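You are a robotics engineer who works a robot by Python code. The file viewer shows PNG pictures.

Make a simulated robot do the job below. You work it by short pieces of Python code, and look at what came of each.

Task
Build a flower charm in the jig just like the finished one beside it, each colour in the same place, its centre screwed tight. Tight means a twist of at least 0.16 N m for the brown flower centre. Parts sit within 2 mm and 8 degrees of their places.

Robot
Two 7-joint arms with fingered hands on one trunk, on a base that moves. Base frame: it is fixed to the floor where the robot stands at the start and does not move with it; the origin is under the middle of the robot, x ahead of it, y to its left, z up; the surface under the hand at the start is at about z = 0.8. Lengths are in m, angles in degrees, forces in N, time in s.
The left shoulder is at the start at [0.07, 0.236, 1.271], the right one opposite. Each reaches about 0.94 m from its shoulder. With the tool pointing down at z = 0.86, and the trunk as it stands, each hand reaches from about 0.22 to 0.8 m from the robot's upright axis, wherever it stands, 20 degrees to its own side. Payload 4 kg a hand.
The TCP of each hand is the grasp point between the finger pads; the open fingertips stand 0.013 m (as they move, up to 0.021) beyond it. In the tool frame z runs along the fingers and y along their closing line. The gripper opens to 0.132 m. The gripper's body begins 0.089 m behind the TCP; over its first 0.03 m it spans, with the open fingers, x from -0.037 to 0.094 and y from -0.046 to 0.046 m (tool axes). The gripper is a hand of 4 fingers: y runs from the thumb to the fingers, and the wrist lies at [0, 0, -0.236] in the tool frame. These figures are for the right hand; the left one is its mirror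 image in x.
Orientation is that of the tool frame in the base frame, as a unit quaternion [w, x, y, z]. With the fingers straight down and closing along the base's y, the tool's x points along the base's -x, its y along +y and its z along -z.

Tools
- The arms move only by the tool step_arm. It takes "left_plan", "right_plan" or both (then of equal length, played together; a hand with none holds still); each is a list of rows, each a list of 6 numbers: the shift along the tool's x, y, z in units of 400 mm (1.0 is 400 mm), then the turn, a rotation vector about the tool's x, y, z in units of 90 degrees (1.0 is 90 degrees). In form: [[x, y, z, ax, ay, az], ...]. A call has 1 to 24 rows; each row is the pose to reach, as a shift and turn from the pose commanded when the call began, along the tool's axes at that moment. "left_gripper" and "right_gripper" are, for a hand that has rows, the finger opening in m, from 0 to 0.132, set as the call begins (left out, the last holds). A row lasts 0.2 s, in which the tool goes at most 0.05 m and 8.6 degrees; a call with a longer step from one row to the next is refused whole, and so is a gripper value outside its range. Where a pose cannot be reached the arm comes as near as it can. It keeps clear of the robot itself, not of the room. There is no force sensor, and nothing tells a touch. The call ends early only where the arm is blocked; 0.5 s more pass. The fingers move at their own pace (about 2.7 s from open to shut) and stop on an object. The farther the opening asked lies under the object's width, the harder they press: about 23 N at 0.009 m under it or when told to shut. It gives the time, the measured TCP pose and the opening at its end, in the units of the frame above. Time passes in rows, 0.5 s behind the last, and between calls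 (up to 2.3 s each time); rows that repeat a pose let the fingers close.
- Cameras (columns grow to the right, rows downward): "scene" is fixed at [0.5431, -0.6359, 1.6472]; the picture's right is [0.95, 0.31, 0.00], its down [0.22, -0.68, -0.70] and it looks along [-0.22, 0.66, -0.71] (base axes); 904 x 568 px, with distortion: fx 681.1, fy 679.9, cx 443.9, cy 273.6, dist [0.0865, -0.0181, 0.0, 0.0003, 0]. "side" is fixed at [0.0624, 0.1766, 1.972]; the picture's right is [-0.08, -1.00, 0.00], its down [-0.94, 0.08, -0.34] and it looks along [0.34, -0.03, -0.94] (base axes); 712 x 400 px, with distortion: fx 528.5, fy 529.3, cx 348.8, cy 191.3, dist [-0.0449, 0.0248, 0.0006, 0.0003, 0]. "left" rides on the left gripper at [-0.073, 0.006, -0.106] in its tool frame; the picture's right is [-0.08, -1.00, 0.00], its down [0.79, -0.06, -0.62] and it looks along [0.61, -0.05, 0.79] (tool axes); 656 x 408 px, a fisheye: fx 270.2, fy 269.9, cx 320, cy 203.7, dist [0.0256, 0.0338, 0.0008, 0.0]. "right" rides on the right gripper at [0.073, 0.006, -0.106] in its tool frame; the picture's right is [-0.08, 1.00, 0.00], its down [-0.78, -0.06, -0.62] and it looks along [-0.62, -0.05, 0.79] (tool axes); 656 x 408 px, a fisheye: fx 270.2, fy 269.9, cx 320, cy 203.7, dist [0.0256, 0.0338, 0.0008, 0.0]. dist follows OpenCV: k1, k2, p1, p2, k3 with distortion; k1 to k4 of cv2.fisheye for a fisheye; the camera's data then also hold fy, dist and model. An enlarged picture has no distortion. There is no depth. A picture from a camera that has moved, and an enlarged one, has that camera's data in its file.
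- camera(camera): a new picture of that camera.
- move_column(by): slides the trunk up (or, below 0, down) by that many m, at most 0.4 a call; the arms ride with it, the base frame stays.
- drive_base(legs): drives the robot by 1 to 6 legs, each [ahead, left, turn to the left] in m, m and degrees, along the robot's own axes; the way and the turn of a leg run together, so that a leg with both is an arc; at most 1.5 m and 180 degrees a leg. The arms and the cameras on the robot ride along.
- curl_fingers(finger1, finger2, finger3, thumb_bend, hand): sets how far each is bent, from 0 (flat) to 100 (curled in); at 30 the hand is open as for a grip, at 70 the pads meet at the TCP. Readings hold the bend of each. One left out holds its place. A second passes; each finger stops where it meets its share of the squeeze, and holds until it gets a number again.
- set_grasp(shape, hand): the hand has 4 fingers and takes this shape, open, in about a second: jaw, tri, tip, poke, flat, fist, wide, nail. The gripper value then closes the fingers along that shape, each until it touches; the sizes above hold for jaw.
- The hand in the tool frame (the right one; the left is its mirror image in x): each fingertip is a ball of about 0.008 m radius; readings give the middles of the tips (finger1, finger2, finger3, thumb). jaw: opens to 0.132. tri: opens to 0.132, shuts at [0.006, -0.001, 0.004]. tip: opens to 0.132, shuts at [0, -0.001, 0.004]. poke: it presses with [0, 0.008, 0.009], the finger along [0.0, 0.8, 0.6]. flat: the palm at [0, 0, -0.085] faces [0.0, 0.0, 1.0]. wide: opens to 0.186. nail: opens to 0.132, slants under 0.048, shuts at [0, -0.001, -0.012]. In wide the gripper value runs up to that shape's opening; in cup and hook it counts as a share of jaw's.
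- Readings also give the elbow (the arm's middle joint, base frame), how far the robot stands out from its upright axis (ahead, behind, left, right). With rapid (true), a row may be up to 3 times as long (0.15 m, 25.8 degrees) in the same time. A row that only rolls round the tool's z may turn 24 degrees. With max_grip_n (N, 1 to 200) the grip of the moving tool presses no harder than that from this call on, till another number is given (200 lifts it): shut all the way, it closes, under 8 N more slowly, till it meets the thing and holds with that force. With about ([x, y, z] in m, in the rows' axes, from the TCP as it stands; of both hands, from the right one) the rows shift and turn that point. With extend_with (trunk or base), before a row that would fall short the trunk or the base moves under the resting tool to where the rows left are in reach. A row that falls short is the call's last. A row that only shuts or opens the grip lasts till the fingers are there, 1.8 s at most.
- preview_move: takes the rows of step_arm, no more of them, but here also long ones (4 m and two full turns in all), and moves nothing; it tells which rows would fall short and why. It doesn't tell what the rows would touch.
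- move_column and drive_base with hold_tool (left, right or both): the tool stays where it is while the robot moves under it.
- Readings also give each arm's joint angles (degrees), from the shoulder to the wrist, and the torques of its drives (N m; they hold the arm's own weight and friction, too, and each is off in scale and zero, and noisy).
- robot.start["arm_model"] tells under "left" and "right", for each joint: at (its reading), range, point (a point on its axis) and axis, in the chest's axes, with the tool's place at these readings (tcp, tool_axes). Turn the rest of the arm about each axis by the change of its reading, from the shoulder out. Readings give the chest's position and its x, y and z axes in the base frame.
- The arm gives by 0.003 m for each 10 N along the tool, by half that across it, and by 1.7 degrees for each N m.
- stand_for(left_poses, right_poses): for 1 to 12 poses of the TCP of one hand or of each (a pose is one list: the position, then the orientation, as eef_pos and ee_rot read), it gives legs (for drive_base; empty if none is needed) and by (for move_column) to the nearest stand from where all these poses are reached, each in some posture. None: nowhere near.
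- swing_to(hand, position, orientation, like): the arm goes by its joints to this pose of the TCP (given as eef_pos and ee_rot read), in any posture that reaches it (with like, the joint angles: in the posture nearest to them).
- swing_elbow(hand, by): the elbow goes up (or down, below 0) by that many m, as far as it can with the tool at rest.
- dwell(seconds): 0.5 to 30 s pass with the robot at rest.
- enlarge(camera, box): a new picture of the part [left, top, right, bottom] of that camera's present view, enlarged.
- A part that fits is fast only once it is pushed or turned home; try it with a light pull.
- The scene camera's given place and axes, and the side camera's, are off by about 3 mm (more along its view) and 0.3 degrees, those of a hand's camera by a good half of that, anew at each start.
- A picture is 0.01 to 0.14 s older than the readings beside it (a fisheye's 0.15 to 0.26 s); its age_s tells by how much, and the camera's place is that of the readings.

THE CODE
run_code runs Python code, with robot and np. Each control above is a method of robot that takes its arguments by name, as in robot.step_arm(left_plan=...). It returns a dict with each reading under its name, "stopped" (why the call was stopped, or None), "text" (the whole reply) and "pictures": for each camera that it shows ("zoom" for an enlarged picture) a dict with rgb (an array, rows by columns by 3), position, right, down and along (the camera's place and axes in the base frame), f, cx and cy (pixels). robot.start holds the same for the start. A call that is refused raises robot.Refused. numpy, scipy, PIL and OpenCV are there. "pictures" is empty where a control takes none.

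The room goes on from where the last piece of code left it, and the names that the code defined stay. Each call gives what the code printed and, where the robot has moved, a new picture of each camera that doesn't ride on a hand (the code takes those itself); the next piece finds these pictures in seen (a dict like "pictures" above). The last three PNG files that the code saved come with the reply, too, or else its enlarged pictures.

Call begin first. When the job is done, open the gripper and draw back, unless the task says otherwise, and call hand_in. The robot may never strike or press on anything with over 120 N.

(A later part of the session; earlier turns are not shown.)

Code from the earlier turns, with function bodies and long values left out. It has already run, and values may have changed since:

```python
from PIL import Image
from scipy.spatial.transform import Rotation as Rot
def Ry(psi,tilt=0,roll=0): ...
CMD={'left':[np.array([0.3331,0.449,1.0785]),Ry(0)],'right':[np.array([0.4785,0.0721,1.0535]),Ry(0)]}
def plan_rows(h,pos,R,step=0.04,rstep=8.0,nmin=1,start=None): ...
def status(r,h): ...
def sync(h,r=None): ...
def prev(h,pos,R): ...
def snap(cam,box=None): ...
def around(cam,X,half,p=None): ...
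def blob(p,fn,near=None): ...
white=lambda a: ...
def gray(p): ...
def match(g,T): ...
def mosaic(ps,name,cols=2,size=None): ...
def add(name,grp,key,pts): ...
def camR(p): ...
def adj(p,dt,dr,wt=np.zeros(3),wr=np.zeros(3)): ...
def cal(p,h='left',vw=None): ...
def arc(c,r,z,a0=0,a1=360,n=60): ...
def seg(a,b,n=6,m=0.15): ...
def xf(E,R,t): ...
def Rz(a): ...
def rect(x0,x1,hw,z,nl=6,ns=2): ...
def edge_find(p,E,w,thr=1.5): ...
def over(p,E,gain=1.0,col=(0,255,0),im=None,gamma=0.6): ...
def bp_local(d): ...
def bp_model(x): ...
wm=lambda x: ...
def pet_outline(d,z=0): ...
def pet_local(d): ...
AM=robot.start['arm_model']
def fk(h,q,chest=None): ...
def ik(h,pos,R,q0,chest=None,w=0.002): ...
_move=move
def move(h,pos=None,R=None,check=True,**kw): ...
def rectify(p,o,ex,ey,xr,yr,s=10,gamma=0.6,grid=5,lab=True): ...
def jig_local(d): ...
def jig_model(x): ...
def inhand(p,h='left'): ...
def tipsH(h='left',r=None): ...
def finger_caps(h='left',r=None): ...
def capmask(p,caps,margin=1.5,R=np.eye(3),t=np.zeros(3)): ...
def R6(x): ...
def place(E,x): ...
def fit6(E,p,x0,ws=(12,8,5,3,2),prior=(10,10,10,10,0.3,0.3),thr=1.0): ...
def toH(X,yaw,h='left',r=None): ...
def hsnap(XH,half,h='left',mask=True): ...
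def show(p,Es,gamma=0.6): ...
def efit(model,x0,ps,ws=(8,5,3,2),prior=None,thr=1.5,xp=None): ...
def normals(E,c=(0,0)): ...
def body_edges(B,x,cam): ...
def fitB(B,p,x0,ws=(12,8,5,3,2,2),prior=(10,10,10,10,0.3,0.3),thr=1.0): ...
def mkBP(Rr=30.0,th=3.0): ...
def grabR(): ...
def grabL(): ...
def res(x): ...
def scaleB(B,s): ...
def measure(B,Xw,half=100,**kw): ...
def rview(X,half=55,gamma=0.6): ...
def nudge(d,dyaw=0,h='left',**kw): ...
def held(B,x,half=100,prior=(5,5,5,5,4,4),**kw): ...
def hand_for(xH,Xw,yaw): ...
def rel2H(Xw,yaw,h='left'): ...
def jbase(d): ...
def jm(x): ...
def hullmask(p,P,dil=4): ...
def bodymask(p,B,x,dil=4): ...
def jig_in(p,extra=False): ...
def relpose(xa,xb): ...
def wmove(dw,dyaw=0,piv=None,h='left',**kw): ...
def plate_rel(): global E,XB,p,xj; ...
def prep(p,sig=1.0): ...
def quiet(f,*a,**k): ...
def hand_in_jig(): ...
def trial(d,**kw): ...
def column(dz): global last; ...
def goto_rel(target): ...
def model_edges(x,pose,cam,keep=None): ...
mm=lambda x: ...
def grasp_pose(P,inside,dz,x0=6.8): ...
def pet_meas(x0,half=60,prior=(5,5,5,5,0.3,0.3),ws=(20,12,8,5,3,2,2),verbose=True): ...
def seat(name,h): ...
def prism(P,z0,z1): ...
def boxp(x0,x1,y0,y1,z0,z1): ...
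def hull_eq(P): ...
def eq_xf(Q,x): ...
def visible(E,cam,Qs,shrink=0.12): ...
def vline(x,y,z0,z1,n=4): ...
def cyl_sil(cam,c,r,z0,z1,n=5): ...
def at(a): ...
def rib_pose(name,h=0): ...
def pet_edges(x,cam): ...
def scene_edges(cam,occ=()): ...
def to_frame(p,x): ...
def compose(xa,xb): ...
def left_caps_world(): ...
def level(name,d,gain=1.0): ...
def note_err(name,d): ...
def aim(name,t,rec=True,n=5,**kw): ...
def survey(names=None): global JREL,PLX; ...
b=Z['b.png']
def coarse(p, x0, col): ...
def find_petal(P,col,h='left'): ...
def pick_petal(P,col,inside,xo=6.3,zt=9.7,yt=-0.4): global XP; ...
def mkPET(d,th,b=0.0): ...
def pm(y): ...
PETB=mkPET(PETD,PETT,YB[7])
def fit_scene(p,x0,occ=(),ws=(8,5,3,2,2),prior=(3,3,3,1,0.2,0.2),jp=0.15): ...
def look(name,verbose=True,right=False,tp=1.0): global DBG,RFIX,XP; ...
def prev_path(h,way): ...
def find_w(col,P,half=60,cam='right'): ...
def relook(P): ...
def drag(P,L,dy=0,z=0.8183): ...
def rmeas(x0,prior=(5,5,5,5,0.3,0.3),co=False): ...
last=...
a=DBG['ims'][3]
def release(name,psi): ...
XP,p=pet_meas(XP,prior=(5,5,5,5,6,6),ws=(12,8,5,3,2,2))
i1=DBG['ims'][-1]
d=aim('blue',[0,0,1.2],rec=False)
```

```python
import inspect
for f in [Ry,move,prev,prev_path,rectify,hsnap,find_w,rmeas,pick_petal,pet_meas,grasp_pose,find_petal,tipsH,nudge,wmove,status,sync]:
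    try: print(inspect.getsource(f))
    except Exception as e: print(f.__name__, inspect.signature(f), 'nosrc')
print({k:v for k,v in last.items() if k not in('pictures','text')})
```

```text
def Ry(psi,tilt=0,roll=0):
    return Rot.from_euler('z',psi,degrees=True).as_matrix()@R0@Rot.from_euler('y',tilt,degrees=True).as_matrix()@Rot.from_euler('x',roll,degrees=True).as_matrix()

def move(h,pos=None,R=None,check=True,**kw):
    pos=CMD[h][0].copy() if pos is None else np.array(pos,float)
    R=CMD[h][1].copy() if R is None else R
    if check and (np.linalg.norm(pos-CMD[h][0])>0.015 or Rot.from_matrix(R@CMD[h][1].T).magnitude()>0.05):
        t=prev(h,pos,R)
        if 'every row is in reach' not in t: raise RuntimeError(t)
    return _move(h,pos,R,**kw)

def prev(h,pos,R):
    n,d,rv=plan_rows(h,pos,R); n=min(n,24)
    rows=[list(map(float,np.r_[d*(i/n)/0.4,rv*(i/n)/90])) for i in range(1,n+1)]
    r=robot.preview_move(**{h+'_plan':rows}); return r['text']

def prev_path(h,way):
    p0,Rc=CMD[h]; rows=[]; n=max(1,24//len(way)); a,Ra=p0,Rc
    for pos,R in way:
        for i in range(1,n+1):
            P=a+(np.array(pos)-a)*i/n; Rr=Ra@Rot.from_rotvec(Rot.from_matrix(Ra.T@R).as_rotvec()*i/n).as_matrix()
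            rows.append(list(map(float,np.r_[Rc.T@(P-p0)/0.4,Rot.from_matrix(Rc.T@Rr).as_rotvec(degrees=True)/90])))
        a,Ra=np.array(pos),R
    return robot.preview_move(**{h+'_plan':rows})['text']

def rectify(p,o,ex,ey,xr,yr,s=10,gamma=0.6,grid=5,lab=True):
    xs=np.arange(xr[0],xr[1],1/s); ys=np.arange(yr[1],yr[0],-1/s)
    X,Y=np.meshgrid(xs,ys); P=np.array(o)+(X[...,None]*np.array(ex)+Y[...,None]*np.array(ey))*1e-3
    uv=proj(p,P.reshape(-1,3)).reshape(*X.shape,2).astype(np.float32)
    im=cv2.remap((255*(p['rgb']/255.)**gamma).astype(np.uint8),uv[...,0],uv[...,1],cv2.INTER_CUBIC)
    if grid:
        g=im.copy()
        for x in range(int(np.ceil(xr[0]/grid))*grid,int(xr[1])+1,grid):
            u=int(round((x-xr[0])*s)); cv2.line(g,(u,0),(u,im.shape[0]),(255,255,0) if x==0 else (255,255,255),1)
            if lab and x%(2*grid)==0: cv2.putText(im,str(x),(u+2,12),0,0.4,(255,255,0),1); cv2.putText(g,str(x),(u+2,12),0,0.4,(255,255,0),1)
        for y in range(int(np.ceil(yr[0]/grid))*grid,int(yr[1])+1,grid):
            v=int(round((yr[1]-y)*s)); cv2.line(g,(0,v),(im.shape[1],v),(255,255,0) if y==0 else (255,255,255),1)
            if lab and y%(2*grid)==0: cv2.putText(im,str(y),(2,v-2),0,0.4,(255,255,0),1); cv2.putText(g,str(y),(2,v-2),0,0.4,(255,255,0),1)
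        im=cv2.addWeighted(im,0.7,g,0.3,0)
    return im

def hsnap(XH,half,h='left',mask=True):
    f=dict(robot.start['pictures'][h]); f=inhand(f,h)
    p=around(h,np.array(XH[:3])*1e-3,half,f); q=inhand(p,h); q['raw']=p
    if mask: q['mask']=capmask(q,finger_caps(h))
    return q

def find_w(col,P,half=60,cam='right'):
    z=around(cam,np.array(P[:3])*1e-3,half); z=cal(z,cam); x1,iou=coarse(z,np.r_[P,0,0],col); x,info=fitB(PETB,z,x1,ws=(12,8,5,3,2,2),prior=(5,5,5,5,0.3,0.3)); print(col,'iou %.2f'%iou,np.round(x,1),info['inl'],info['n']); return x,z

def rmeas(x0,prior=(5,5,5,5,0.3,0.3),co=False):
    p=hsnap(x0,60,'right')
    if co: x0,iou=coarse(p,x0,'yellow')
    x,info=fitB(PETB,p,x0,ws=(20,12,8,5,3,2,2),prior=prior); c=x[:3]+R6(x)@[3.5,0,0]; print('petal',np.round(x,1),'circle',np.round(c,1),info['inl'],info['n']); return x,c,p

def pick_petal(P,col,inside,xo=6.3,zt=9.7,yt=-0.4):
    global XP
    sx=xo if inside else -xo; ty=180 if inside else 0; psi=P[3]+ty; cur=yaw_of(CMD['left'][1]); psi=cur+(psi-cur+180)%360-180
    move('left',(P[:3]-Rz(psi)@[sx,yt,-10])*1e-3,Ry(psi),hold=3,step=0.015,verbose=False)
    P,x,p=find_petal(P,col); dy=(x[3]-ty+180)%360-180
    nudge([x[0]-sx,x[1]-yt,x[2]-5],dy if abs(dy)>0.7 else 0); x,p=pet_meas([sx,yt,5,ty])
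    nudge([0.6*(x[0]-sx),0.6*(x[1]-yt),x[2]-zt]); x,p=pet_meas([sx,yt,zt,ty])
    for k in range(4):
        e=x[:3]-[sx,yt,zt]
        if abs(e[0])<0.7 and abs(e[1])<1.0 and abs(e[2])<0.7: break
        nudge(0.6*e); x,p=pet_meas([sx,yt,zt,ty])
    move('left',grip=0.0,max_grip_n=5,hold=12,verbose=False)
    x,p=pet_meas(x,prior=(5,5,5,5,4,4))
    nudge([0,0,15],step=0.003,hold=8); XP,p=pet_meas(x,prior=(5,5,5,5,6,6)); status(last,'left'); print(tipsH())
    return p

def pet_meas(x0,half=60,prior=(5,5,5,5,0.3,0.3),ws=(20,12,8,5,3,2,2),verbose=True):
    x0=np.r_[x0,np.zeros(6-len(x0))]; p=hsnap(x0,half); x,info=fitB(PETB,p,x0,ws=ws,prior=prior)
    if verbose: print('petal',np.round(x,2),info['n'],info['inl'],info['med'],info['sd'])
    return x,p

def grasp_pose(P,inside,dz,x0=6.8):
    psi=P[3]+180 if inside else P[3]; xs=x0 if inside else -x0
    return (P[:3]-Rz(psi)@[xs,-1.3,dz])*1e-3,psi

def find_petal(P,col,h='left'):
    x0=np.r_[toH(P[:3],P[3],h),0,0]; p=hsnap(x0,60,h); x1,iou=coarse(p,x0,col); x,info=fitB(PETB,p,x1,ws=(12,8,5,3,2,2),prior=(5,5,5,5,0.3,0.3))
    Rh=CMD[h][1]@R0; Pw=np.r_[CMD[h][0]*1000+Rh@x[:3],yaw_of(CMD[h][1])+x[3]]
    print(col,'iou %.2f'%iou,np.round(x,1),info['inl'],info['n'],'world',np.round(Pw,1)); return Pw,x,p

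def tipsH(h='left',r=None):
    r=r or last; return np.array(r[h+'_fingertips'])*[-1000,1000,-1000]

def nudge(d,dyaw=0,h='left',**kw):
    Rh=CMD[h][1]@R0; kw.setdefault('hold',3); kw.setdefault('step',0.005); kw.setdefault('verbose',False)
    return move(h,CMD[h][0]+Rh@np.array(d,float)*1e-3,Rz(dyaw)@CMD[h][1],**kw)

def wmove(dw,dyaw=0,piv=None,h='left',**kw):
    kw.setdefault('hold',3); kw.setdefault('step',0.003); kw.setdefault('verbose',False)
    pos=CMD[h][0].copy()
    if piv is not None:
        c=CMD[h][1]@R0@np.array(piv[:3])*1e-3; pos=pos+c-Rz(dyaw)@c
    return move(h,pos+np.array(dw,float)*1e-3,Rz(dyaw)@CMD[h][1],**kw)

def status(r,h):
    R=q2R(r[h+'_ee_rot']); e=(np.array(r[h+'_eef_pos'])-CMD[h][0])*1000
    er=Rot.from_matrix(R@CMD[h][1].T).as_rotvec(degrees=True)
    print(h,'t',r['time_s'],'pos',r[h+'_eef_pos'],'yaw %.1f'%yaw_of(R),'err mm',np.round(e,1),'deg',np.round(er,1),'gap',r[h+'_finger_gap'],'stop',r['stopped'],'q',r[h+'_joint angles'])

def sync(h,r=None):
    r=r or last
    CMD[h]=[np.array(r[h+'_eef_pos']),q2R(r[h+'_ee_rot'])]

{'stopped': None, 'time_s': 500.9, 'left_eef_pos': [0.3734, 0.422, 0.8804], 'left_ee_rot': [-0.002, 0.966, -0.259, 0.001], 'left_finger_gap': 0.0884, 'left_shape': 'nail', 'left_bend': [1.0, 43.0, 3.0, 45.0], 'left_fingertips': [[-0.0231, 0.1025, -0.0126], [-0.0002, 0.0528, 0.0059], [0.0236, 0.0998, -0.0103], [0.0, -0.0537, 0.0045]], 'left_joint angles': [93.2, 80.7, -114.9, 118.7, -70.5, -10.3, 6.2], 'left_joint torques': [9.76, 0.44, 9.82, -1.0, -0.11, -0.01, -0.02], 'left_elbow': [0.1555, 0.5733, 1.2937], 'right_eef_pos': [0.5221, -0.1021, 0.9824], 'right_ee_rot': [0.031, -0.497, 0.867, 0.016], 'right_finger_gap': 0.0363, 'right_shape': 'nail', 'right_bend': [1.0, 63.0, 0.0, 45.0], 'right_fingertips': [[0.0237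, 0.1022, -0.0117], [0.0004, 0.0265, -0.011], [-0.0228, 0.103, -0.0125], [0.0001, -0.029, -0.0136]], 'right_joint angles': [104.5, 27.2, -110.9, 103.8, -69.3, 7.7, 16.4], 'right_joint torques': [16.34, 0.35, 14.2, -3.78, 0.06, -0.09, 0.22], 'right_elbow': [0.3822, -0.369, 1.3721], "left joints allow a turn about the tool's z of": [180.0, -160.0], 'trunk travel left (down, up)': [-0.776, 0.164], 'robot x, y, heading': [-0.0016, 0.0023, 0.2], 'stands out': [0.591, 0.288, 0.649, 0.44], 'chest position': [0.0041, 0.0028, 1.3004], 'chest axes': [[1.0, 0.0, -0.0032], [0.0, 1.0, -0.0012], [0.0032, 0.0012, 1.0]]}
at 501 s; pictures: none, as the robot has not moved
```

```python
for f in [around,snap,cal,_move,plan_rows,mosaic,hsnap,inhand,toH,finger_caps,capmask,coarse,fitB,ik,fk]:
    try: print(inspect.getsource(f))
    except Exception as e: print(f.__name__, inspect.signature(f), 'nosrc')
p=cal(around('scene',np.array([0.6,-0.03,0.803]),110),'scene')
a=rectify(p,[0,0,0.803],[1,0,0],[0,1,0],(480,740),(-200,100),s=2.5,grid=10)
p2=cal(snap('right'),'right')
b=rectify(p2,[0,0,0.803],[1,0,0],[0,1,0],(480,740),(-200,100),s=2.5,grid=10)
from PIL import Image
Image.fromarray(np.hstack([a,b])).save('a.png')
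print(robot.start['arm_model']['left'])
```

```text
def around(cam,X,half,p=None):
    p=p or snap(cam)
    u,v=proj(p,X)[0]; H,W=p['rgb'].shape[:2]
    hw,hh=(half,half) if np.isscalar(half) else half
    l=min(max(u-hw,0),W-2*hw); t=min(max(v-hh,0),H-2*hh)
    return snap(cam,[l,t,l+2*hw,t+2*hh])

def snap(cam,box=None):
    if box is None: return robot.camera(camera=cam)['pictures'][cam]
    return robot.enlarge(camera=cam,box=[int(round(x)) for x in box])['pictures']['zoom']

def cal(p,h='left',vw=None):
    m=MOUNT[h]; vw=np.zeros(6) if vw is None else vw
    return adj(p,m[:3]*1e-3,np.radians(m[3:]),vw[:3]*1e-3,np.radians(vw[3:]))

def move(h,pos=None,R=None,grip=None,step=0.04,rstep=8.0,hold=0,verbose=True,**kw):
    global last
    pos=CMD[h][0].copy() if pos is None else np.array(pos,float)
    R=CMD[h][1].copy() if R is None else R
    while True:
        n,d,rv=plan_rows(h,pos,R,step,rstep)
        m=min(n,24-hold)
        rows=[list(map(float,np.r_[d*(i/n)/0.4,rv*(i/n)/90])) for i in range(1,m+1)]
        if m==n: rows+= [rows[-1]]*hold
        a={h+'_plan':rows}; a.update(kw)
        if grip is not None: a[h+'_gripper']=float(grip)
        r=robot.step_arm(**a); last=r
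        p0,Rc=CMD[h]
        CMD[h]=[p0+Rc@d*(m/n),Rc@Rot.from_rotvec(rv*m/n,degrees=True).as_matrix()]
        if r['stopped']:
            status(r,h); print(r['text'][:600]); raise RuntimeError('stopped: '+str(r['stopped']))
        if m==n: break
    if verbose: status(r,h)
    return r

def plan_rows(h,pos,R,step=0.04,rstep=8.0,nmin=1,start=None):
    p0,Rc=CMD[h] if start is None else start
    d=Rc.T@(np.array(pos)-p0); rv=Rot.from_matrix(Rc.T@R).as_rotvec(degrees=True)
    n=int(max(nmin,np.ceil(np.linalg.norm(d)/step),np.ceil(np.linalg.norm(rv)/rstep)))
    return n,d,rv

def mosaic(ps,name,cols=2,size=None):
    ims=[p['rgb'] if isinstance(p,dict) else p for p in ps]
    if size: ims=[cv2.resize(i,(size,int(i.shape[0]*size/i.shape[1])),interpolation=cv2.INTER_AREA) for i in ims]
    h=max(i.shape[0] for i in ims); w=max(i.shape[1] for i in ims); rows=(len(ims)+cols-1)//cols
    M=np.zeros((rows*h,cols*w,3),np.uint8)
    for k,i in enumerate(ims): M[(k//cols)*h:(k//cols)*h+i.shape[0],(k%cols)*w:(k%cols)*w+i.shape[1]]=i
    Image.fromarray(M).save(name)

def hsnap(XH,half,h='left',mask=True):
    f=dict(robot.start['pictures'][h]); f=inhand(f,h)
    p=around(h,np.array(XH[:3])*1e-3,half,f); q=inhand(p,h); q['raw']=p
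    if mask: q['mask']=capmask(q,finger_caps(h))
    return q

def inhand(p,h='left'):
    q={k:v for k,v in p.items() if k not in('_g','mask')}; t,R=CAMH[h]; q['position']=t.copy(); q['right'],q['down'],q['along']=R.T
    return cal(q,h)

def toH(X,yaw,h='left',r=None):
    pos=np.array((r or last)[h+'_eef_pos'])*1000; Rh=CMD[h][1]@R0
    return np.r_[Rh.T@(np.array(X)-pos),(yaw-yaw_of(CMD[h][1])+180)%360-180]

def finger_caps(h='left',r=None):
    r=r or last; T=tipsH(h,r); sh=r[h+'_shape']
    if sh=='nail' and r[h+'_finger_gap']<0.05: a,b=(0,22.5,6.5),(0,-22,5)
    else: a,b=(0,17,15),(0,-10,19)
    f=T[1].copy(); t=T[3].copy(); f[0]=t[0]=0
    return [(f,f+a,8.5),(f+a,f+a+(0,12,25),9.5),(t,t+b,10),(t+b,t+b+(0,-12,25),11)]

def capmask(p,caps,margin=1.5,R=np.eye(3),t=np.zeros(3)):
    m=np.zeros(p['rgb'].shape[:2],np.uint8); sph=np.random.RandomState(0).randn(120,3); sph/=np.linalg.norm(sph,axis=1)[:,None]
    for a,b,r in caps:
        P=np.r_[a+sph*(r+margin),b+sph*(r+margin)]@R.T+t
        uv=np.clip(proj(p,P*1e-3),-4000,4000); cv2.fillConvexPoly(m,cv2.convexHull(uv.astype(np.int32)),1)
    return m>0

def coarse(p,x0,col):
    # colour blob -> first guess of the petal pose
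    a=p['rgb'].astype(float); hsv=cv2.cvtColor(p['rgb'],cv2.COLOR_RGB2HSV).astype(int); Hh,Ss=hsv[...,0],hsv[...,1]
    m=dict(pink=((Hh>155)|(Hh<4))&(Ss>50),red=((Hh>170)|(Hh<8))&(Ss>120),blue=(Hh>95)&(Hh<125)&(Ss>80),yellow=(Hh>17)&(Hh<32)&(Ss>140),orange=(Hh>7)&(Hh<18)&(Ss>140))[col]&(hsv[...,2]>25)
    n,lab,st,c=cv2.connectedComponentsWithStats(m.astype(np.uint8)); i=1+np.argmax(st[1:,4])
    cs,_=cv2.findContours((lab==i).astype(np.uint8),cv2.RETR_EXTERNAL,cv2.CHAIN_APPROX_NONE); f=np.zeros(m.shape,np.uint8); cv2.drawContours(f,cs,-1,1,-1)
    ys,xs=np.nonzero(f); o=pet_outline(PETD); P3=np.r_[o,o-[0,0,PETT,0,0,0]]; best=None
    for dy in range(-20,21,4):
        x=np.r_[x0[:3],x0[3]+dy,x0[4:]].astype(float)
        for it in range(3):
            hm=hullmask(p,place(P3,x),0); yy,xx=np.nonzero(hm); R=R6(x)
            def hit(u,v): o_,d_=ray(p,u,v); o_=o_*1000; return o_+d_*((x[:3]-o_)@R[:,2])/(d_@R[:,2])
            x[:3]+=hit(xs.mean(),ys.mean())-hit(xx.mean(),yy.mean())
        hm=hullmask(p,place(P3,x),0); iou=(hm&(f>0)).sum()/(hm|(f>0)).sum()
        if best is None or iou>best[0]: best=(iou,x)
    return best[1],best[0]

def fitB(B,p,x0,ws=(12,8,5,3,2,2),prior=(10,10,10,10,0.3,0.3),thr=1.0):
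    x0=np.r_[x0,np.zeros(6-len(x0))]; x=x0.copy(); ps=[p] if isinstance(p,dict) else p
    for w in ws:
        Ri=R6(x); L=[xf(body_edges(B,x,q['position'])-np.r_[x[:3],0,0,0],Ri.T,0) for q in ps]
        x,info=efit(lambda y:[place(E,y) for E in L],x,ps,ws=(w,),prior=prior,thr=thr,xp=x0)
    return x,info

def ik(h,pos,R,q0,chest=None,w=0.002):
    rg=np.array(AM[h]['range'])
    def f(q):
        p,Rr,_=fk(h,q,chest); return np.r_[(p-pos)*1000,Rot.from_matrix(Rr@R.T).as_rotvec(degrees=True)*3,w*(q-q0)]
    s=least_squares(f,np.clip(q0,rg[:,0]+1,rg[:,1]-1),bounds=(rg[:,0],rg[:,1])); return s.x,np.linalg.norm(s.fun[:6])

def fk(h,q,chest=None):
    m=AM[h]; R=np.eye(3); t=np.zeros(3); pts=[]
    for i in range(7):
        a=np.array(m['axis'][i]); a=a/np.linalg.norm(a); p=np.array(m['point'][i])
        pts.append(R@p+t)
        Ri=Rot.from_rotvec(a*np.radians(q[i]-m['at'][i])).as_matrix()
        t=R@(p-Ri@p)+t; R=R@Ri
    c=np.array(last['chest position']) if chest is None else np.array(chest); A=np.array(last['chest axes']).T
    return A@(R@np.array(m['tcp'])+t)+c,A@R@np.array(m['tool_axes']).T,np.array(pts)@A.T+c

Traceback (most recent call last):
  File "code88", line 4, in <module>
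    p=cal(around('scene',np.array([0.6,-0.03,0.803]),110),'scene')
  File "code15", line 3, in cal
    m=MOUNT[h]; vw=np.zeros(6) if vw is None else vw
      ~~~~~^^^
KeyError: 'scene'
at 501 s; pictures: 978_zoom.png
```

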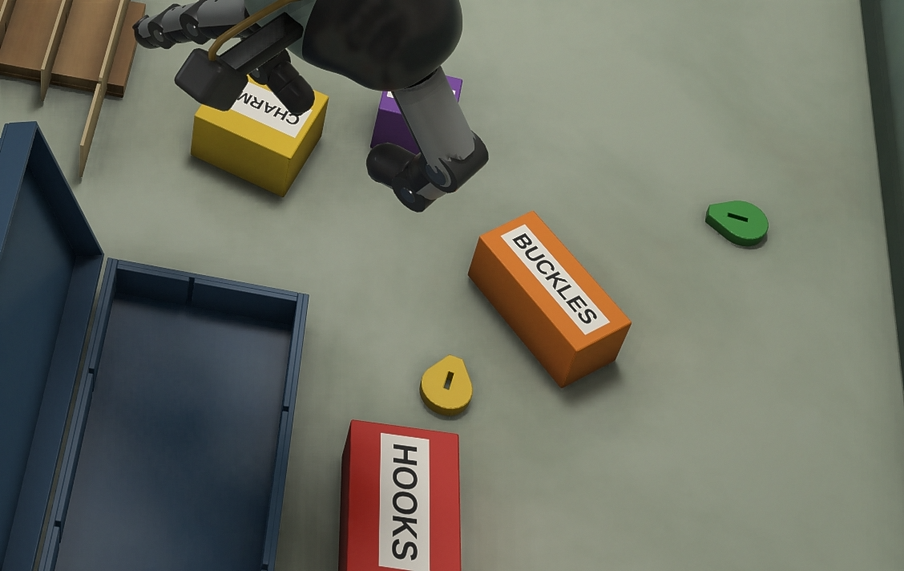

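```python
p=around('scene',np.array([0.6,-0.03,0.803]),110)
a=rectify(p,[0,0,0.803],[1,0,0],[0,1,0],(480,740),(-200,100),s=2.5,grid=10)
p2=cal(snap('right'),'right')
b=rectify(p2,[0,0,0.803],[1,0,0],[0,1,0],(480,740),(-200,100),s=2.5,grid=10)
Image.fromarray(np.hstack([a,b])).save('a.png')
print(AM['left']['range'],AM['right']['range'])
# reach by IK
def reach(h,pos,R,q0=None,n=12):
    q0=np.array(last[h+'_joint angles']) if q0 is None else np.array(q0)
    q,e=ik(h,np.array(pos),R,q0); return np.round(q),round(e,1)
for h in('left','right'):
    for pos in [(0.6,-0.1,0.80),(0.6,-0.04,0.80),(0.6,0.02,0.80),(0.62,0.1,0.80)]:
        print(h,pos,reach(h,pos,Ry(90)))
```

```text
[[-66.0, 170.0], [-23.0, 147.0], [-147.0, 147.0], [2.0, 144.0], [-84.0, 84.0], [-115.0, 115.0], [-172.0, 172.0]] [[-66.0, 170.0], [-23.0, 147.0], [-147.0, 147.0], [2.0, 144.0], [-84.0, 84.0], [-115.0, 115.0], [-172.0, 172.0]]
left (0.6, -0.1, 0.8) (array([  82.,  -23., -138.,   35.,  -51.,   29.,  -18.]), np.float64(8.6))
left (0.6, -0.04, 0.8) (array([  84.,  -15., -134.,   43.,  -53.,   25.,  -21.]), np.float64(0.0))
left (0.6, 0.02, 0.8) (array([  84.,   -3., -125.,   53.,  -58.,   15.,  -28.]), np.float64(0.0))
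left (0.62, 0.1, 0.8) (array([  85.,    6., -125.,   56.,  -57.,   15.,  -34.]), np.float64(0.0))
right (0.6, -0.1, 0.8) (array([  89.,    7., -131.,   65.,  -51.,   15.,  -26.]), np.float64(0.0))
right (0.6, -0.04, 0.8) (array([  88.,   -2., -132.,   59.,  -51.,   18.,  -22.]), np.float64(0.0))
right (0.6, 0.02, 0.8) (array([  87.,  -12., -137.,   50.,  -50.,   25.,  -18.]), np.float64(0.0))
right (0.62, 0.1, 0.8) (array([  82.,  -23., -144.,   34.,  -45.,   33.,  -14.]), np.float64(14.8))
at 501 s; pictures: a.png
```

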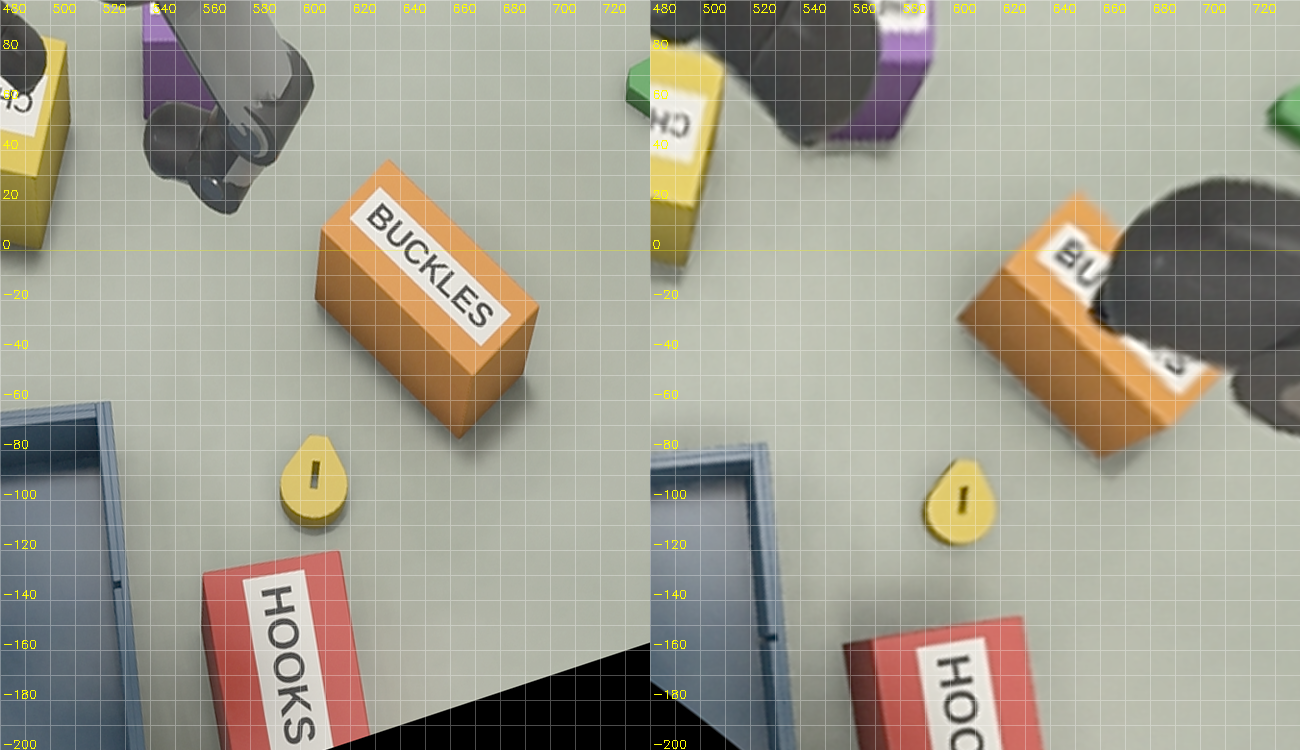

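```python
def Rface(u,yH):
    u=np.array(u,float); u/=np.linalg.norm(u); y=np.array(yH,float); y-=u*(y@u); y/=np.linalg.norm(y)
    return np.c_[np.cross(y,u),y,u]
def track(h,way,q0=None,n=10,w=0.01,start=None):
    q=np.array(last[h+'_joint angles']) if q0 is None else np.array(q0); a,Ra=CMD[h] if start is None else start; out=[]
    for pos,R in way:
        em=0
        for i in range(1,n+1):
            P=a+(np.array(pos)-a)*i/n; Rr=Ra@Rot.from_rotvec(Rot.from_matrix(Ra.T@R).as_rotvec()*i/n).as_matrix()
            q,e=ik(h,P,Rr,q,w=w); em=max(em,e)
        a,Ra=np.array(pos),R; pts=fk(h,q)[2]; print(h,np.round(pos,3),np.round(q),'err %.1f'%em,'elbow',np.round(pts[3],2),'wrist',np.round(pts[5],2))
    return q
wayR=[((0.58,-0.1,0.95),Ry(-20)),((0.6,-0.1,0.9),Ry(-112)),((0.6,-0.1,0.80),Ry(-112)),((0.6,-0.1,0.9),Ry(-112)),((0.58,0.05,0.93),Rface([0,1,0],[1,0,0]))]
track('right',wayR)
print(prev_path('right',wayR))
wayL=[((0.5,0.25,0.95),Ry(90)),((0.58,0.05,0.93),Rface([0,-1,0],[0,0,1]))]
track('left',wayL)
print(prev_path('left',wayL))
```

```text
right [ 0.58 -0.1   0.95] [  95.   19. -105.   81.  -77.    7.   82.] err 0.0 elbow [ 0.41 -0.32  1.32] wrist [ 0.58 -0.1   1.19]
right [ 0.6 -0.1  0.9] [ 84.  16. -96.  68. -81.  -3. 164.] err 0.0 elbow [ 0.41 -0.3   1.26] wrist [ 0.6  -0.1   1.14]
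right [ 0.6 -0.1  0.8] [  76.   12. -101.   58.  -71.   -5.  158.] err 0.0 elbow [ 0.4  -0.28  1.21] wrist [ 0.6  -0.1   1.04]
right [ 0.6 -0.1  0.9] [ 84.  16. -96.  69. -81.  -3. 164.] err 0.0 elbow [ 0.41 -0.3   1.26] wrist [ 0.6  -0.1   1.14]
right [0.58 0.05 0.93] [ 49.  27. -75.  63. -22.  53. 128.] err 0.0 elbow [ 0.32 -0.36  1.09] wrist [ 0.58 -0.19  0.93]
every row is in reach
right fingertips at the last pose, as now bent (base frame): [[0.681, 0.035, 0.956], [0.605, 0.036, 0.933], [0.683, 0.035, 0.91], [0.551, 0.034, 0.932]]
left [0.5  0.25 0.95] [  99.   46. -110.  107.  -76.    3.  -30.] err 0.0 elbow [0.33 0.47 1.33] wrist [0.5  0.25 1.19]
left [0.58 0.05 0.93] [ 46.  29. -57.  51. -61.  57.   8.] err 0.0 elbow [0.31 0.38 1.09] wrist [0.58 0.29 0.93]
every row is in reach
left fingertips at the last pose, as now bent (base frame): [[0.559, 0.063, 1.033], [0.582, 0.045, 0.983], [0.605, 0.061, 1.03], [0.582, 0.047, 0.876]]
at 501 s; pictures: scene, side
```

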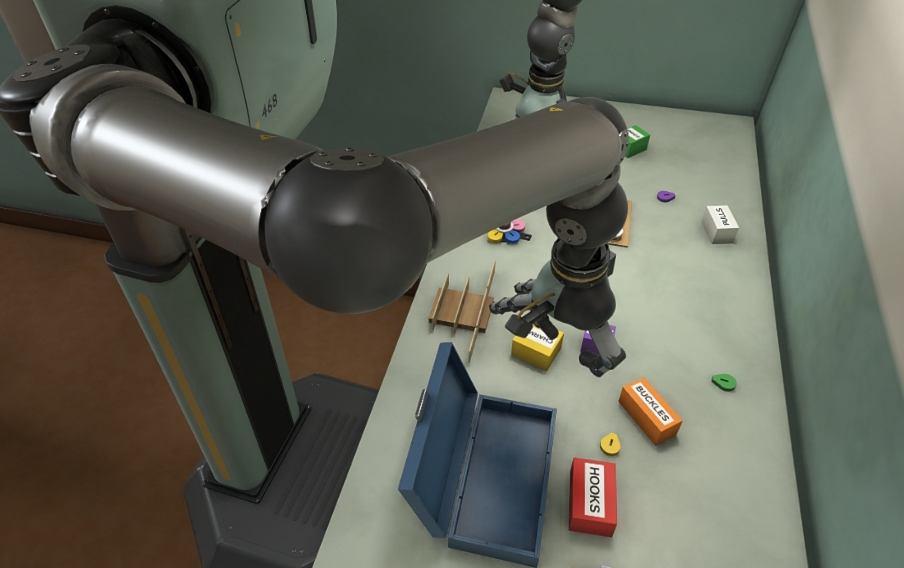

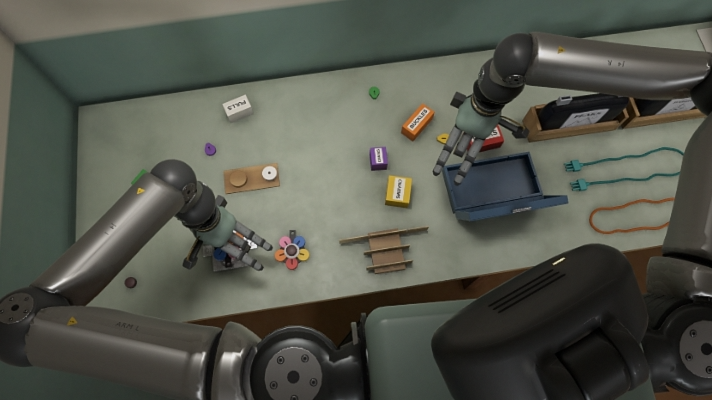

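```python
move('left',(0.39,0.41,0.96),Ry(150))
move('left',(0.55,0.27,0.98),Ry(90))
last=robot.set_grasp(shape='tip',hand='left')
RLH=Rface([0,-1,0],[0,0,1]); HP=np.array([0.62,0.12,0.94])
move('left',HP+[0,0.09,0.0],RLH,grip=0.052,hold=3); print(last['left_elbow'],tipsH('left'))
move('right',(0.58,-0.1,0.97),Ry(-20))
move('right',(0.604,-0.104,0.89),Ry(-110),hold=3); print(last['right_elbow'],tipsH('right'))
mosaic([snap('left'),snap('right')],'a.png')
```

```text
left t 501.9 pos [0.3926, 0.4106, 0.9572] yaw 150.0 err mm [ 2.6  0.6 -2.8] deg [ 0.2 -0.2 -0. ] gap 0.0884 stop None q [100.3, 80.0, -106.9, 121.8, -83.3, -2.5, 11.4]
left t 504.1 pos [0.5526, 0.2694, 0.98] yaw 90.0 err mm [ 2.6 -0.6  0. ] deg [-0.1 -0.1  0. ] gap 0.0884 stop None q [108.9, 41.7, -119.1, 97.0, -72.1, 11.6, -36.3]
left t 509.3 pos [0.6208, 0.2123, 0.9414] yaw -179.7 err mm [0.8 2.3 1.4] deg [0.1 0.1 0.2] gap 0.0516 stop None q [63.3, 29.1, -96.3, 23.4, -44.8, 97.9, 15.5]
[0.3534, 0.3776, 1.1531] [[ 22.9 101.9  12. ]
 [  0.3  34.   -4.5]
 [-23.6 103.7  12.3]
 [ -0.9 -34.5  -3.7]]
right t 512.0 pos [0.5792, -0.1034, 0.9728] yaw -20.1 err mm [-0.8 -3.4  2.8] deg [-0.3 -0.2 -0.1] gap 0.0363 stop None q [103.4, 18.7, -113.5, 85.7, -71.8, 13.7, 86.9]
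right t 515.1 pos [0.604, -0.1068, 0.8927] yaw -110.0 err mm [ 0.  -2.8  2.7] deg [-0.1 -0.2  0. ] gap 0.0363 stop None q [89.6, 16.5, -106.8, 71.7, -73.7, 4.5, 166.0]
[0.4116, -0.309, 1.2867] [[-23.7 102.2  11.7]
 [  0.3  27.3  10.4]
 [ 22.8 103.   12.5]
 [ -0.1 -29.   13.6]]
at 515 s; pictures: scene, side, a.png
```

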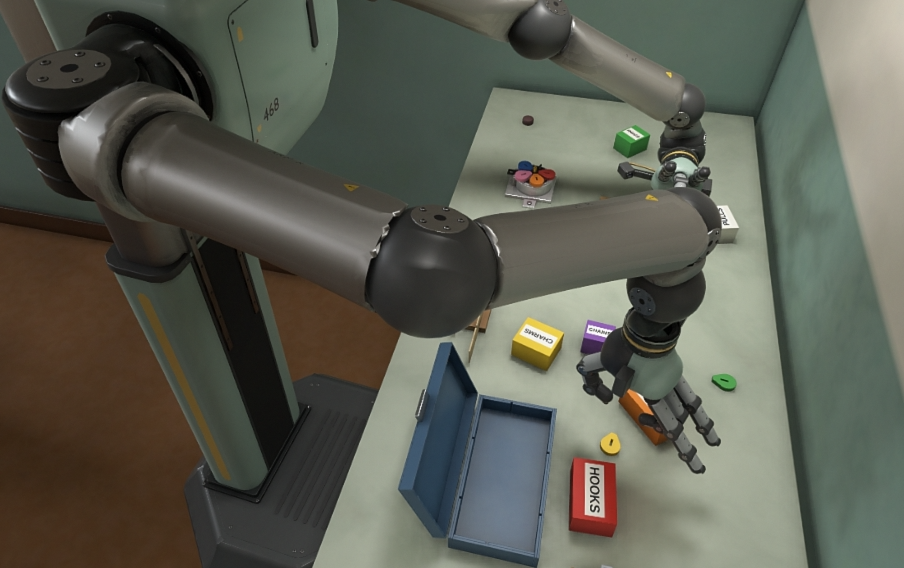

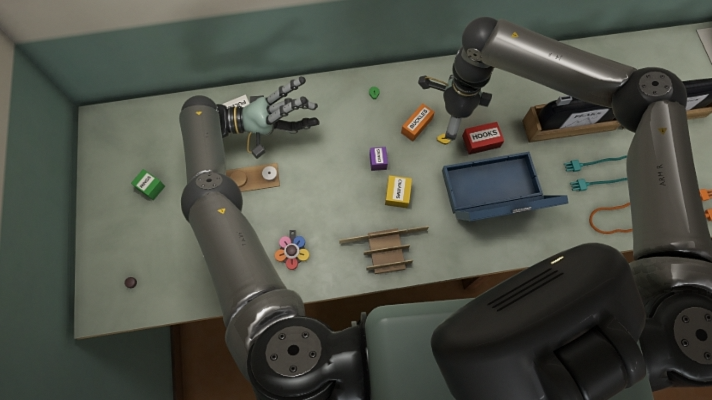

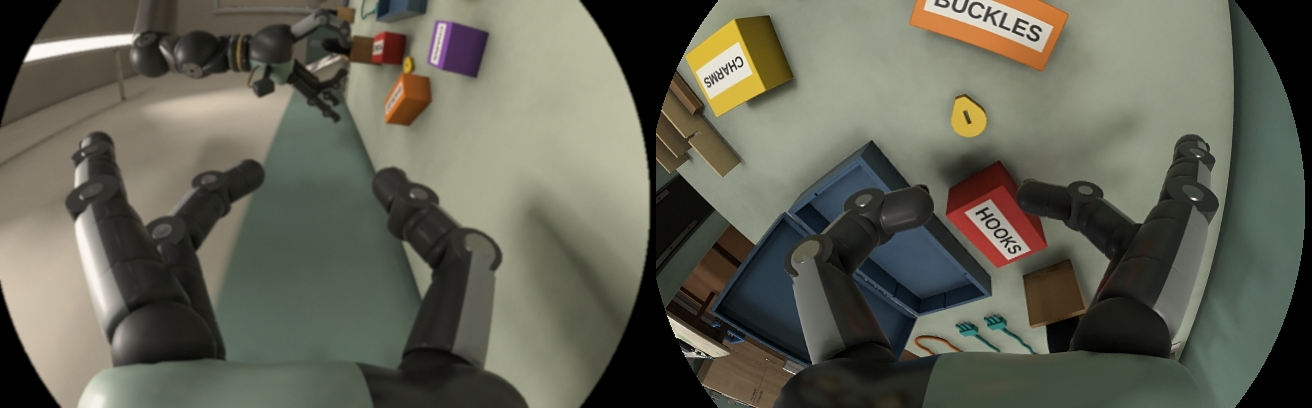

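```python
print(prev('left',HP+[0,-0.02,0],RLH))
move('right',(0.604,-0.104,0.85),Ry(-110),hold=3,step=0.02)
YP,z=find_w('yellow',np.array([604,-100.5,807.5,-95.]))
x0=np.r_[toH(YP[:3],YP[3],'right'),0,0]
xr,c,p=rmeas(x0)
q=hsnap(xr,30,'right')
p2=cal(snap('right'),'right')
b=rectify(p2,[0,0,0.80],[1,0,0],[0,1,0],(490,740),(-200,0),s=2.6,grid=10)
mosaic([show(p,[body_edges(PETB,xr,p['position'])]),q['rgb'],b,around('scene',np.array([0.61,-0.09,0.83]),90)['rgb']],'a.png',size=656)
```

```text
every row is in reach
left fingertips at the last pose, as now bent (base frame): [[0.598, 0.113, 1.042], [0.622, 0.096, 0.974], [0.644, 0.113, 1.043], [0.622, 0.097, 0.905]]
right t 516.4 pos [0.6046, -0.1053, 0.8532] yaw -110.0 err mm [ 0.6 -1.3  3.2] deg [-0.1 -0.2  0. ] gap 0.0363 stop None q [87.0, 14.7, -110.5, 68.7, -69.0, 4.5, 165.4]
yellow iou 0.95 [ 598.2 -101.1  806.2  -96.     0.     0. ] 73 88
petal [  2.3  -6.9 -56.1  18.2   0.    0. ] circle [  5.7  -5.8 -56.1] 39 81
at 516 s; pictures: scene, side, a.png
```

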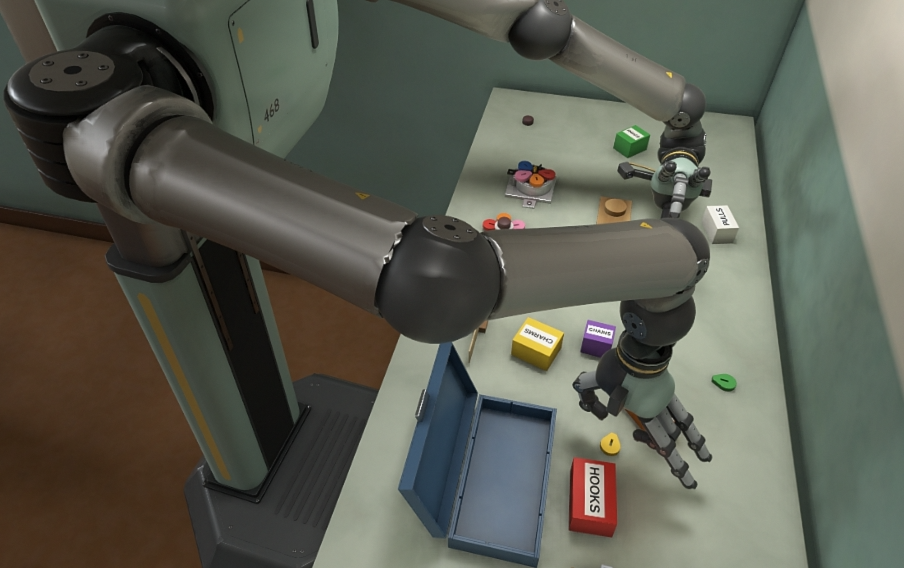

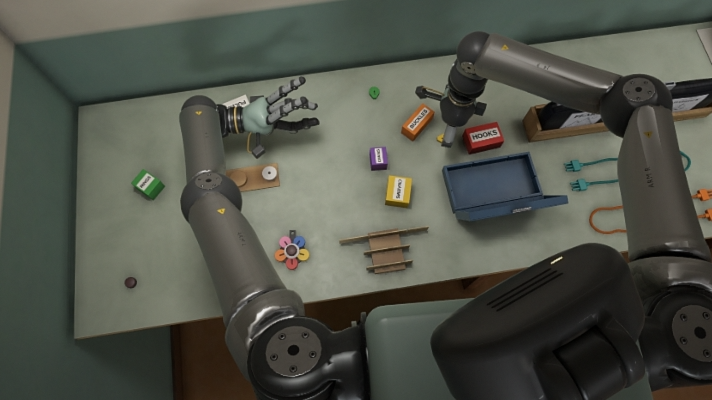

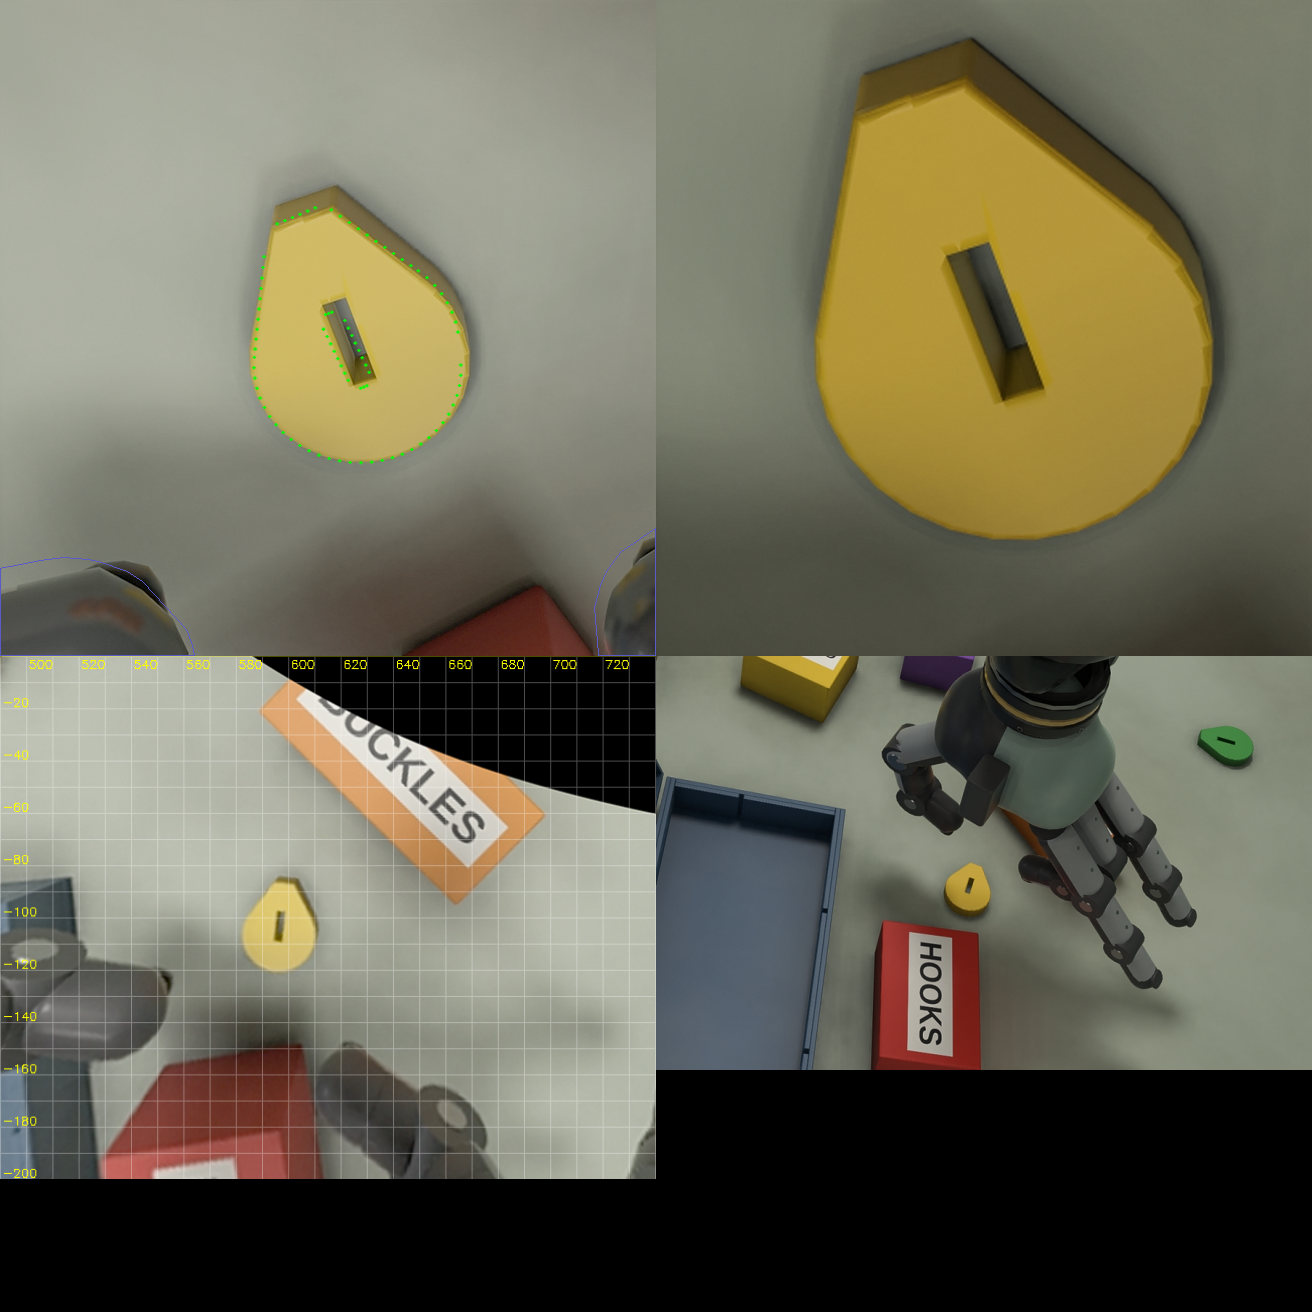

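```python
print(x0)
xr,c,p=rmeas(x0,co=True)
T=np.array([0,-0.8,0])
nudge([c[0]-T[0],c[1]-T[1],-25],h='right',step=0.008); status(last,'right')
xr,c,p=rmeas(np.r_[xr[:2]-c[:2]+T[:2],xr[2]+25,xr[3:]],co=True)
print(tipsH('right'))
mosaic([show(p,[body_edges(PETB,xr,p['position'])]),around('scene',np.array([0.61,-0.09,0.83]),90)['rgb'],snap('right')],'a.png',size=656)
```

```text
[ -1.7269  -7.4542 -47.0364  13.9795   0.       0.    ]
petal [ -2.9  -5.7 -47.2  13.9   0.    0. ] circle [  0.5  -4.9 -47.2] 73 88
right t 517.9 pos [0.6017, -0.1049, 0.8266] yaw -110.0 err mm [ 1.7 -1.8  1.6] deg [-0.1 -0.2  0. ] gap 0.0363 stop None q [84.3, 14.0, -111.0, 66.9, -67.1, 3.1, 164.6]
petal [ -3.1  -0.9 -20.1  13.4   0.    0. ] circle [  0.3  -0.1 -20.1] 76 88
[[-23.7 102.2  11.7]
 [  0.3  27.3  10.4]
 [ 22.8 103.   12.5]
 [ -0.1 -29.   13.6]]
at 518 s; pictures: scene, side, a.png
```

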